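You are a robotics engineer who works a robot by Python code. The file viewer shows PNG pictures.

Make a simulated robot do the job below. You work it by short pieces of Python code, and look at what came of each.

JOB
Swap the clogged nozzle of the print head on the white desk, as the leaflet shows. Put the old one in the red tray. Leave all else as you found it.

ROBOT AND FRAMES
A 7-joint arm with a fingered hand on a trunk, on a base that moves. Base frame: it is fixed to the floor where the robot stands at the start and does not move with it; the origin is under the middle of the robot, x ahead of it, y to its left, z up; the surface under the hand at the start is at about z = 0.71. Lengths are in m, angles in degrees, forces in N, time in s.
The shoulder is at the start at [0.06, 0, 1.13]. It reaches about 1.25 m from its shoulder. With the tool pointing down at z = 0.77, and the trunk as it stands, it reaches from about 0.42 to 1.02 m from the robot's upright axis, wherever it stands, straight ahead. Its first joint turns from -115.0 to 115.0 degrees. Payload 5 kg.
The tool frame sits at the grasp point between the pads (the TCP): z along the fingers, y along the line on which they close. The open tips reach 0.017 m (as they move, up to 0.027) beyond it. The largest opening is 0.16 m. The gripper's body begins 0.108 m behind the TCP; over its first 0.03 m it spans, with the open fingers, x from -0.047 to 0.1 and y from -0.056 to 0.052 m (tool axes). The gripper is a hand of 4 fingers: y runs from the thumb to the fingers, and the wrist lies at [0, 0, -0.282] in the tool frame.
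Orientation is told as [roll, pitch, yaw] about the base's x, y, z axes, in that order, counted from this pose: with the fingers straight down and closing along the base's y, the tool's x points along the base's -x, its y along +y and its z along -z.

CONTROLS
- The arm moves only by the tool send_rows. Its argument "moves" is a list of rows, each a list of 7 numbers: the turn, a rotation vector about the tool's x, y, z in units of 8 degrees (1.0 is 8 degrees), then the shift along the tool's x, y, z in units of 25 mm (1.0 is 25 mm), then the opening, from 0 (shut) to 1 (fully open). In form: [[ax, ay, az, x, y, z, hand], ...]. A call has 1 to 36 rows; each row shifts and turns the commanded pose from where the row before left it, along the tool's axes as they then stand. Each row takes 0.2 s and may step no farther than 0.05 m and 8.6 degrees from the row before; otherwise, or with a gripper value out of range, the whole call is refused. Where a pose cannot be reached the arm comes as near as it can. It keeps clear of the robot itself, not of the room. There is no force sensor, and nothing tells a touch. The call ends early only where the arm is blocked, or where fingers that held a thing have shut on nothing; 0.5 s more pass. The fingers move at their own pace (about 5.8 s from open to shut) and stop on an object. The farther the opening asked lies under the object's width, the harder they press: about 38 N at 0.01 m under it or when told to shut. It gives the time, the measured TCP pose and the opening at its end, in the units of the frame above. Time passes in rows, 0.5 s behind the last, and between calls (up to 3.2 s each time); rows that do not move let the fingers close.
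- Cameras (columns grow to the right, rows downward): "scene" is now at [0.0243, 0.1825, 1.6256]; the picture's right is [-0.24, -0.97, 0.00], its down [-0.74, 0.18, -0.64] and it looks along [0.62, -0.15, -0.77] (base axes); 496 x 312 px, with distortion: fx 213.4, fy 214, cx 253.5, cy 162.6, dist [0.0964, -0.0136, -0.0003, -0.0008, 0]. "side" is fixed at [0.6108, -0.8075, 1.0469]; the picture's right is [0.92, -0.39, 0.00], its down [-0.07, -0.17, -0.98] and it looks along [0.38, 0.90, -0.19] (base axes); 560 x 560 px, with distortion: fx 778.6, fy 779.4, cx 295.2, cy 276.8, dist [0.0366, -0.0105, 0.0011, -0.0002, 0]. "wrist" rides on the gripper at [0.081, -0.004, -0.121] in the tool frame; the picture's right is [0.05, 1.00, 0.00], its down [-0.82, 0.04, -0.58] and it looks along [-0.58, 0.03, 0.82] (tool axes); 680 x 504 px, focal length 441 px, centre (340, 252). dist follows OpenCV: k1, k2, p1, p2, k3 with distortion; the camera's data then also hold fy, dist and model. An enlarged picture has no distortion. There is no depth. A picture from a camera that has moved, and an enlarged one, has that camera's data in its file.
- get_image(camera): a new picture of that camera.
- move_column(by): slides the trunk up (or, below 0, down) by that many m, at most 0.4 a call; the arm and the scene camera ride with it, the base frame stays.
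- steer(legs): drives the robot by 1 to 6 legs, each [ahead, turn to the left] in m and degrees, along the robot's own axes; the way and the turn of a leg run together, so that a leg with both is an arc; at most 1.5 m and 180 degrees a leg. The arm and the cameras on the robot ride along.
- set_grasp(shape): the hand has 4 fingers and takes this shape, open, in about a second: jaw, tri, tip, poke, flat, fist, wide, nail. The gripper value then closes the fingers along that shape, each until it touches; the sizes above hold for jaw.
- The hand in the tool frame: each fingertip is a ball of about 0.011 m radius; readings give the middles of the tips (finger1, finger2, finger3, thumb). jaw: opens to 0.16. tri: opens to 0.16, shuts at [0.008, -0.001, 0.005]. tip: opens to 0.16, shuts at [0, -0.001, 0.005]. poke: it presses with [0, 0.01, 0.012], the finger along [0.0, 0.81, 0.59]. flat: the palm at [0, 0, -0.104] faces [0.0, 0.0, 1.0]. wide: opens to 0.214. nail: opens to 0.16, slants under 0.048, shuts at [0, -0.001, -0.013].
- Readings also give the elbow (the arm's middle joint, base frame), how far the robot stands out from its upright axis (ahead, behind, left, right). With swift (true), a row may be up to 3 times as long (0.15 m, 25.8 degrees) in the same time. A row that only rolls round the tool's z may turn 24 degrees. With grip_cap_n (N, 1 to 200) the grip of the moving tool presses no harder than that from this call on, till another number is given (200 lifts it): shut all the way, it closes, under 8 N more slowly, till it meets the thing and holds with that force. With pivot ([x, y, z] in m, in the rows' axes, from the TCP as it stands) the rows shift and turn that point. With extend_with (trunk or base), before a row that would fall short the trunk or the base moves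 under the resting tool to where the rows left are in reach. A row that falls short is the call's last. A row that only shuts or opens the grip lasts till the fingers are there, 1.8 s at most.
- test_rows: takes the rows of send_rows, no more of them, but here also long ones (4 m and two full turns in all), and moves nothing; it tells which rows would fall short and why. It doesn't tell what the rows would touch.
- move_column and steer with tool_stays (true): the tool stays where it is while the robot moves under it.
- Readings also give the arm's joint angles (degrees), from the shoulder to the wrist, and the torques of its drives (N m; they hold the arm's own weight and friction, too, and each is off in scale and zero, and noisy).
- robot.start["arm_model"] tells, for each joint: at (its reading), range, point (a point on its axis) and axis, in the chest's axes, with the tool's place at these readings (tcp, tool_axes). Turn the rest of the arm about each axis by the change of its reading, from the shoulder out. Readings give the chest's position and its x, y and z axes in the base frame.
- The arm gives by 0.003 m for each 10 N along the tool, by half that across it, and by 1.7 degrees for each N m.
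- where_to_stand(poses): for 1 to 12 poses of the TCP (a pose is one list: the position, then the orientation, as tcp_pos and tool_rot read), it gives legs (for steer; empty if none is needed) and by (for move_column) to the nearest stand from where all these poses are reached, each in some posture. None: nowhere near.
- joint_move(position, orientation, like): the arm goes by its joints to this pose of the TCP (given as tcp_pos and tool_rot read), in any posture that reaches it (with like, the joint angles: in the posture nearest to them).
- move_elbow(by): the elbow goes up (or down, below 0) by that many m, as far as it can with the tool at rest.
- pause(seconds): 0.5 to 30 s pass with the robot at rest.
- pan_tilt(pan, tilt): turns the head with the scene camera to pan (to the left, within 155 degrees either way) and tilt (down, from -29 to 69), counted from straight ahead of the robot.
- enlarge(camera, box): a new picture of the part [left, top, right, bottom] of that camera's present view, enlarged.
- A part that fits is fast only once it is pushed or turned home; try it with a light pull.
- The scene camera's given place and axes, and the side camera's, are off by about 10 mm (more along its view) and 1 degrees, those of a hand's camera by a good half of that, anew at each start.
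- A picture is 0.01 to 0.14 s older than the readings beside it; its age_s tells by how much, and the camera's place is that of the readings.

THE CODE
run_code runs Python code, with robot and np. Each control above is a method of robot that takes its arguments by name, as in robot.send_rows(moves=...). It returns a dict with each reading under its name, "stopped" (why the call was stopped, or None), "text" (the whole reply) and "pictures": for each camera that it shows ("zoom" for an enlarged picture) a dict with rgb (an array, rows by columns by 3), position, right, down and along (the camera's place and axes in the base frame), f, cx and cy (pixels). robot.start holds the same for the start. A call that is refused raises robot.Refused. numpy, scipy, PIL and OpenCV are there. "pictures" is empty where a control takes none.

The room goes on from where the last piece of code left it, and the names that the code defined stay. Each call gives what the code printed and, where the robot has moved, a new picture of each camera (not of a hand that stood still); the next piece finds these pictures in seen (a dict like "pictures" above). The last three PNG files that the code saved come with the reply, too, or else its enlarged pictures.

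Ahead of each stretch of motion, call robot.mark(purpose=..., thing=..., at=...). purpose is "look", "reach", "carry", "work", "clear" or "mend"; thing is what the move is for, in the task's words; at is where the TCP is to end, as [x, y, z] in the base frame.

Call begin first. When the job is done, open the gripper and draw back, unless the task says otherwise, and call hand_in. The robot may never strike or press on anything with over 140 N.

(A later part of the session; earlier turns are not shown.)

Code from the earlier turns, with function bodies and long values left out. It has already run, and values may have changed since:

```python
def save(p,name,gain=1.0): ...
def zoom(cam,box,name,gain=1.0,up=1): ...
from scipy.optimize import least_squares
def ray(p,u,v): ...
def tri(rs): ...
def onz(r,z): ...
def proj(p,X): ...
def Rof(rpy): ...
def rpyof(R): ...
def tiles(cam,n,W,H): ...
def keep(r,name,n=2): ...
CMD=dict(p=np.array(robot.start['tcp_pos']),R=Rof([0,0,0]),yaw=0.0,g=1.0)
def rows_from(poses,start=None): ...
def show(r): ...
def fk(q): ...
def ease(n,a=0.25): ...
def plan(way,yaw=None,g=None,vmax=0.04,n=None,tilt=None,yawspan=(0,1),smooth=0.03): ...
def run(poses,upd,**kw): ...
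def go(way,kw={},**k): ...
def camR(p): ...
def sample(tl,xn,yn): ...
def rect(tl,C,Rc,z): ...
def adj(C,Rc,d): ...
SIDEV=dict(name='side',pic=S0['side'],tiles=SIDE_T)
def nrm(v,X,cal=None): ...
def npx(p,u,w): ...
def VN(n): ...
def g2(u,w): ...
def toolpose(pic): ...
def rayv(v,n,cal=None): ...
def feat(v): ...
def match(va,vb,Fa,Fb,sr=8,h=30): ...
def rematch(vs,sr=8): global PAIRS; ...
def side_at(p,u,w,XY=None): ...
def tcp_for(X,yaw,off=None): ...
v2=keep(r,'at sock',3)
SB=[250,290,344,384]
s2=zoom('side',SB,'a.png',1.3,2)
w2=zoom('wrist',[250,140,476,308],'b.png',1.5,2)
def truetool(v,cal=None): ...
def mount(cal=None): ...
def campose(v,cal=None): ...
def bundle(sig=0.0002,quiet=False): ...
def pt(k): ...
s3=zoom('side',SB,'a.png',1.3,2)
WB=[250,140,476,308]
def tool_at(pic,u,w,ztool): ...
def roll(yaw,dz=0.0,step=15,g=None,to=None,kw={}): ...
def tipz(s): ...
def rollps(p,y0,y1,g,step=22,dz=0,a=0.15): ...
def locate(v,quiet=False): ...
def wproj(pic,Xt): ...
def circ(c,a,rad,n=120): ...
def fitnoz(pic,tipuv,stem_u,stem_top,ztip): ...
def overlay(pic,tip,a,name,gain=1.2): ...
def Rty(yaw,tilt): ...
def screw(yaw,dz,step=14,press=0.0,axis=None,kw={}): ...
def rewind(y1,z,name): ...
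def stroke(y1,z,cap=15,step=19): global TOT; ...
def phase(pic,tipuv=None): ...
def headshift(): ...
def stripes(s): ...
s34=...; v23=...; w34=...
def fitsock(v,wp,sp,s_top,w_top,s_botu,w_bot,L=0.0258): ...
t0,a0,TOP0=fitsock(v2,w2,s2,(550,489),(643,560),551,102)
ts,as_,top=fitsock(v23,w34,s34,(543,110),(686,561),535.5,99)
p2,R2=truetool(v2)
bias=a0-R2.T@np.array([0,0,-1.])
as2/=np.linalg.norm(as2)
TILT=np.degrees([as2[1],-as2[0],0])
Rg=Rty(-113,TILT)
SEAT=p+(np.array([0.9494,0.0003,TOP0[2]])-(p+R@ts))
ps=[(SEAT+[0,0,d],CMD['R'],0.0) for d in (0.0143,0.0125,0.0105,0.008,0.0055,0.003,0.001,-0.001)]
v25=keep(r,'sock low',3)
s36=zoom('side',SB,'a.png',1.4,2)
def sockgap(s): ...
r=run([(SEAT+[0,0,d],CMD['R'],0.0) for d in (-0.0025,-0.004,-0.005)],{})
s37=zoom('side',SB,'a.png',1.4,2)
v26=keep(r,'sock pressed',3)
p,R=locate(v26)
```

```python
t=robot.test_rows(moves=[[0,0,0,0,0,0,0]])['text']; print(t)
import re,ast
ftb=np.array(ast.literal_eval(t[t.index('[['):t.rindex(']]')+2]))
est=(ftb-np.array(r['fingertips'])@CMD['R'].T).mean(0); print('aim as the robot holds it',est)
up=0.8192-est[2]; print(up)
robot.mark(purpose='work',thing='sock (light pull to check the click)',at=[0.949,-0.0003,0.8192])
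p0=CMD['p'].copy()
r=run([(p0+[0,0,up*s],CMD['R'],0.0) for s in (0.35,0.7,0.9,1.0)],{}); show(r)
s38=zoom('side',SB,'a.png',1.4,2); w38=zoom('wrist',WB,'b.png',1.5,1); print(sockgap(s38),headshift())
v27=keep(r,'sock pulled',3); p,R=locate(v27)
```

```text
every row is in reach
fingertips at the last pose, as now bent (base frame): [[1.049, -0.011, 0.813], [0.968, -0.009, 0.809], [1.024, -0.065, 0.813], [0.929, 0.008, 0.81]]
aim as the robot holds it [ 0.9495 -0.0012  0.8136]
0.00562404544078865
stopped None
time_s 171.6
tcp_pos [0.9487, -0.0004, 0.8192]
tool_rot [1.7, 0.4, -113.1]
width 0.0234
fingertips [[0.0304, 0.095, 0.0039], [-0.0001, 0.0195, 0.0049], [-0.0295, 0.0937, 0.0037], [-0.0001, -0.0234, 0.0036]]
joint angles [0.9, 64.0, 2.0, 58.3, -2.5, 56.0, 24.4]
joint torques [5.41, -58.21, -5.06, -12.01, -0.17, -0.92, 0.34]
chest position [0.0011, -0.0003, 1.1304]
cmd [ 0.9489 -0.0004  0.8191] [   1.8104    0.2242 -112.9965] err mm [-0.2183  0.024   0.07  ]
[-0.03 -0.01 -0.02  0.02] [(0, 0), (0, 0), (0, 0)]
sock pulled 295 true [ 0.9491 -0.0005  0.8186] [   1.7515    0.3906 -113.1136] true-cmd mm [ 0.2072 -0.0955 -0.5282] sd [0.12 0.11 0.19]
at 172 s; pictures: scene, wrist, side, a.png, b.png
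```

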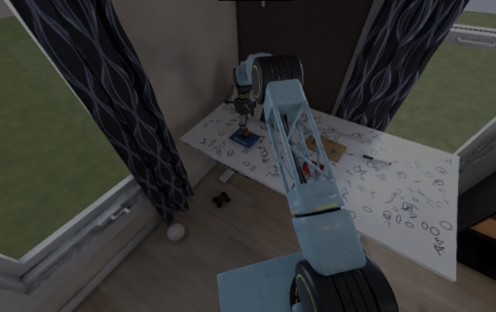

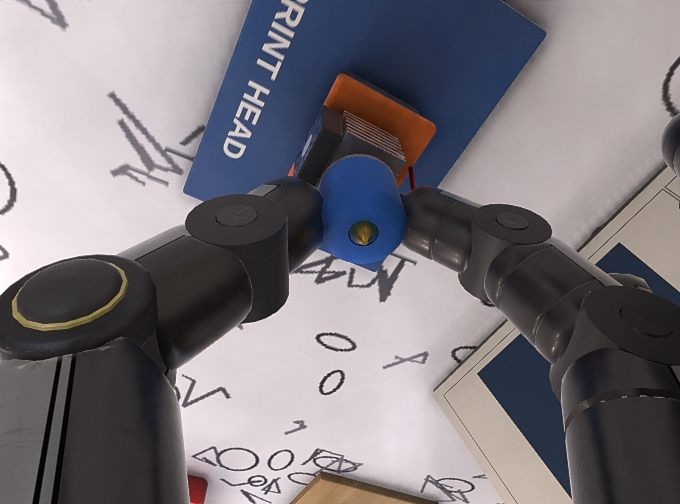

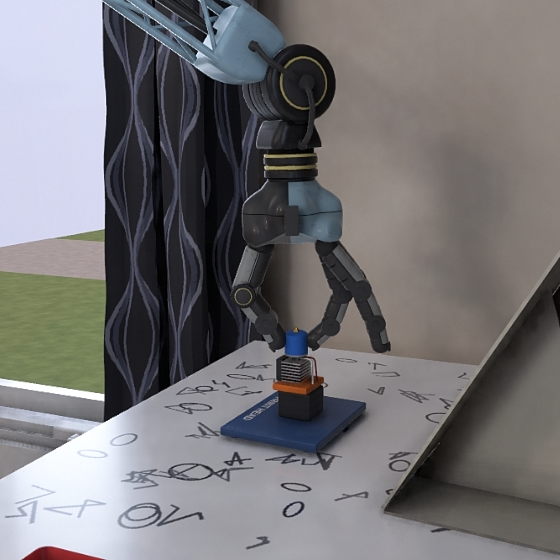

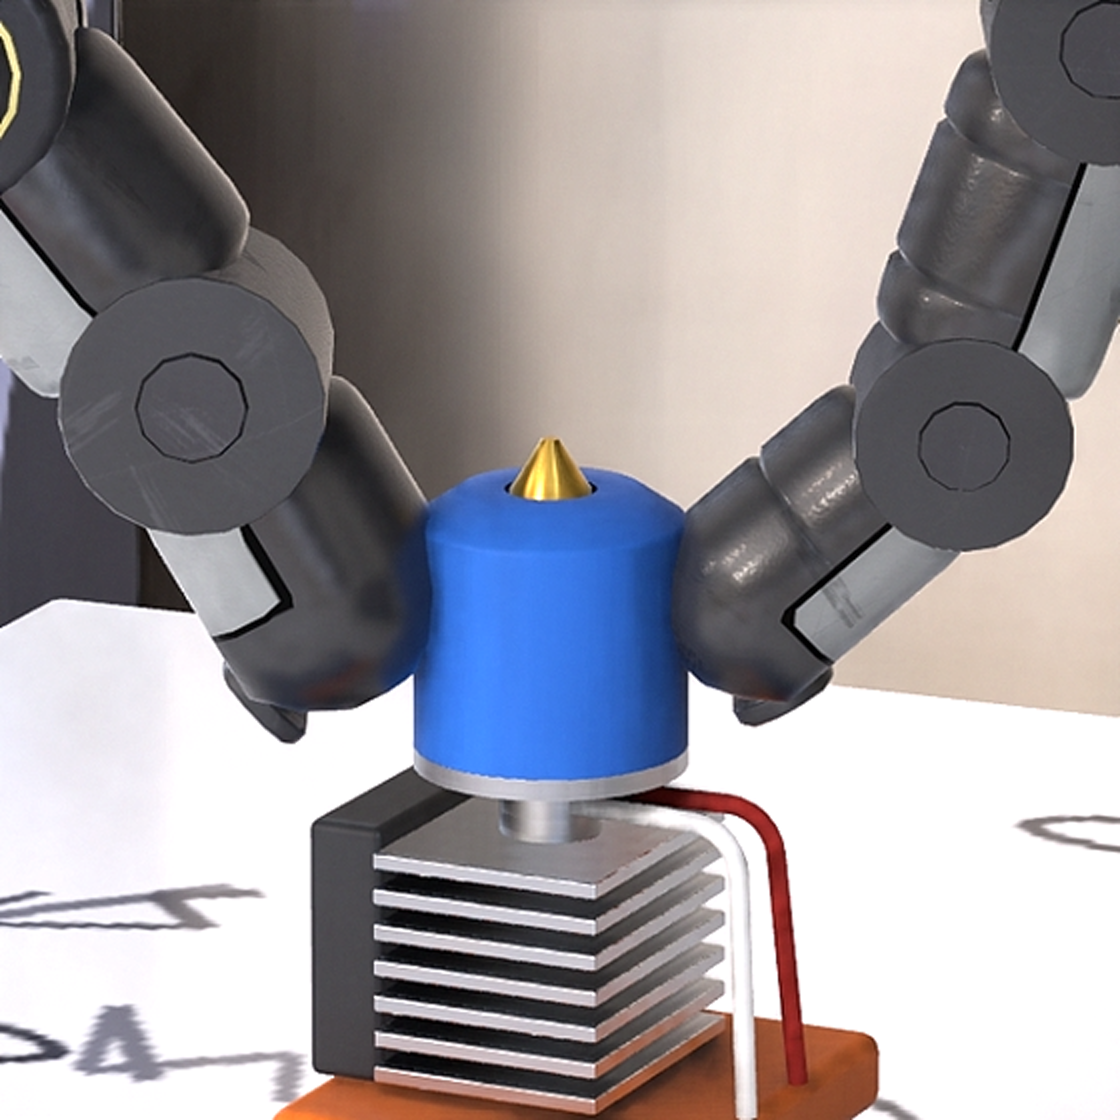

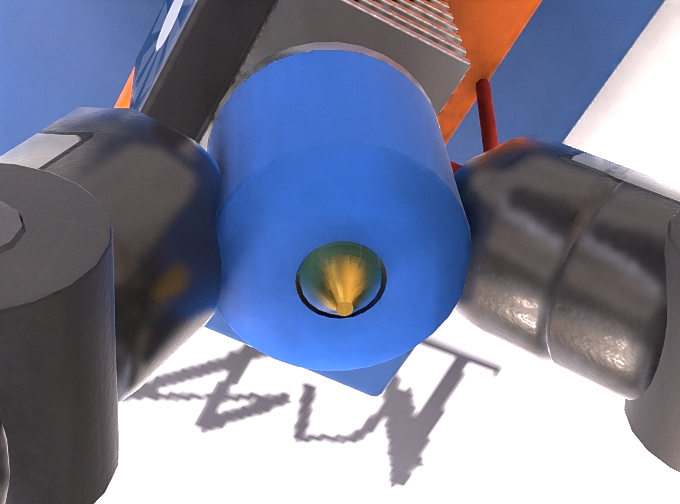

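```python
r=run([(CMD['p']+[0,0,0.0007],CMD['R'],0.0)],{}); show(r)
s39=zoom('side',SB,'a.png',1.4,1); gp=sockgap(s39); print(gp)
v28=keep(r,'sock pulled 2',3); p,R=locate(v28)
if np.abs(gp).max()<0.12 and CMD['p'][2]-p[2]>0.0007:
    G=np.array([0.85,-0.05,0.97])
    robot.mark(purpose='clear',thing='sock and print head',at=G.tolist())
    p0=CMD['p'].copy()
    ps,u=plan([p0+[0,0,0.08],G],g=0.6,tilt=[0,0,0],vmax=0.03,yawspan=(0.3,1))
    ps=[(p0,CMD['R'],0.3)]+ps
    r=run(ps,u); show(r)
    s40=zoom('side',SB,'a.png',1.4,2); print(sockgap(s40),tipz(s40),headshift())
    zoom('scene',[215,55,400,200],'b.png',2,2)
```

```text
stopped None
time_s 172.0
tcp_pos [0.9485, -0.0004, 0.8195]
tool_rot [1.7, 0.4, -113.0]
width 0.0231
fingertips [[0.0304, 0.095, 0.0039], [-0.0001, 0.0201, 0.0057], [-0.0295, 0.0937, 0.0037], [-0.0002, -0.022, 0.0023]]
joint angles [0.9, 63.8, 2.0, 58.6, -2.5, 55.8, 24.5]
joint torques [5.6, -58.21, -5.24, -11.89, -0.4, -0.35, 0.36]
chest position [0.0006, -0.0001, 1.1288]
cmd [ 0.9489 -0.0004  0.8198] [   1.8104    0.2242 -112.9965] err mm [-0.4183  0.024  -0.33  ]
[-0.02 -0.01 -0.01  0.02]
sock pulled 2 291 true [ 0.9489 -0.0005  0.8189] [   1.8012    0.4089 -113.1208] true-cmd mm [ 0.0109 -0.0676 -0.8891] sd [0.12 0.11 0.19]
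stopped None
time_s 175.4
tcp_pos [0.8476, -0.0498, 0.9699]
tool_rot [0.2, 0.3, -113.1]
width 0.0951
fingertips [[0.0299, 0.1244, -0.0148], [-0.0001, 0.0584, 0.0069], [-0.0302, 0.1239, -0.015], [-0.0001, -0.0595, 0.0041]]
joint angles [5.9, 43.6, 3.5, 78.7, -2.6, 57.4, 21.1]
joint torques [3.26, -47.83, -2.81, -12.51, 0.0, -0.32, 0.35]
chest position [0.0003, -0.0003, 1.1291]
cmd [ 0.85 -0.05  0.97] [   0.    0. -113.] err mm [-2.4  0.2 -0.1]
[0.01 0.05 0.03 0.04] 830.13 [(0, 0), (0, 0), (0, 0)]
at 175 s; pictures: scene, wrist, side, a.png, b.png
```

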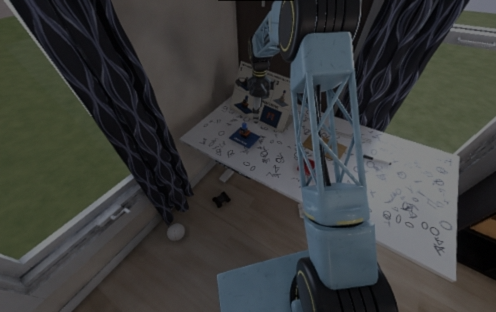

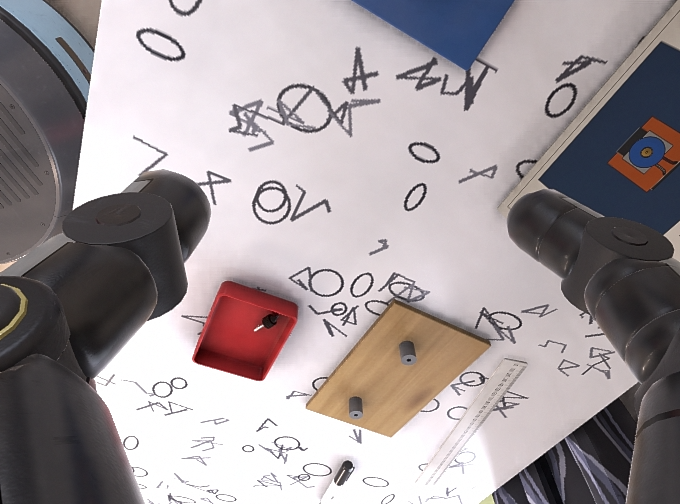

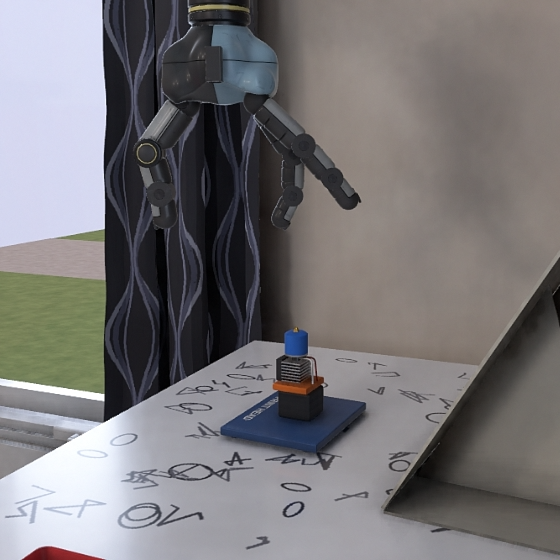

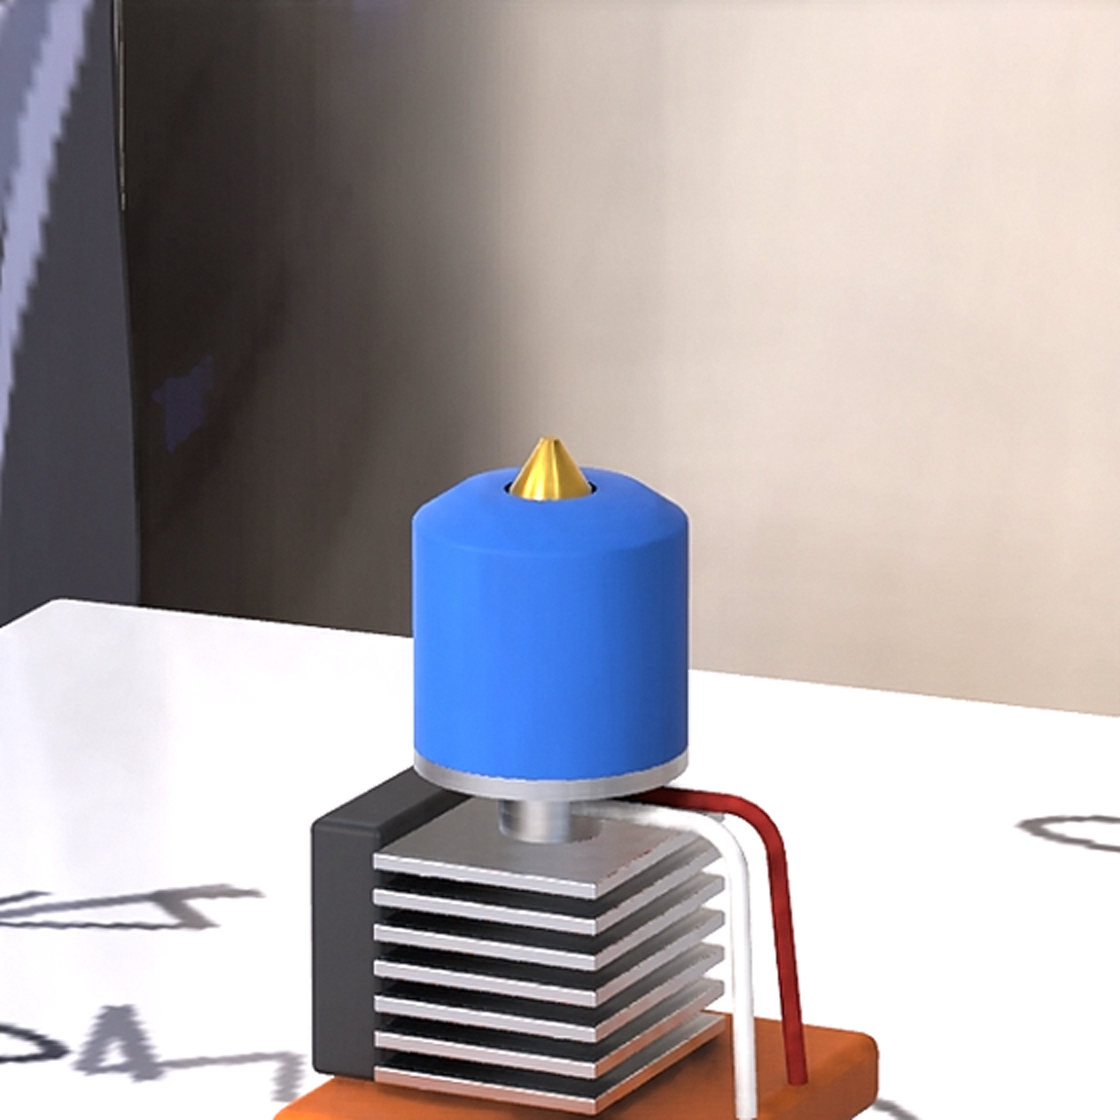

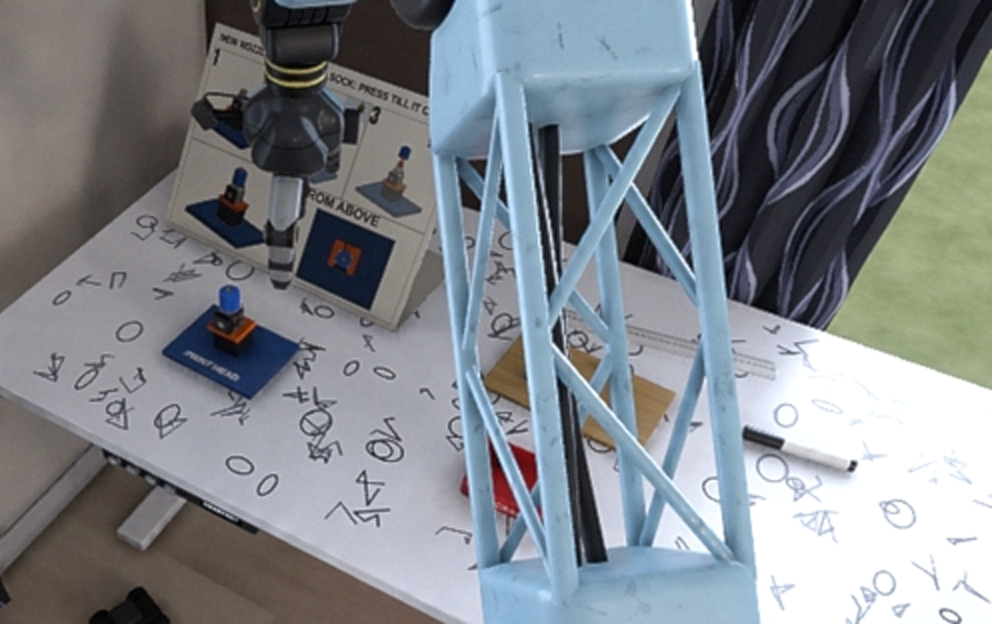

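Request:
hand_in()

```text
Handed in.
```

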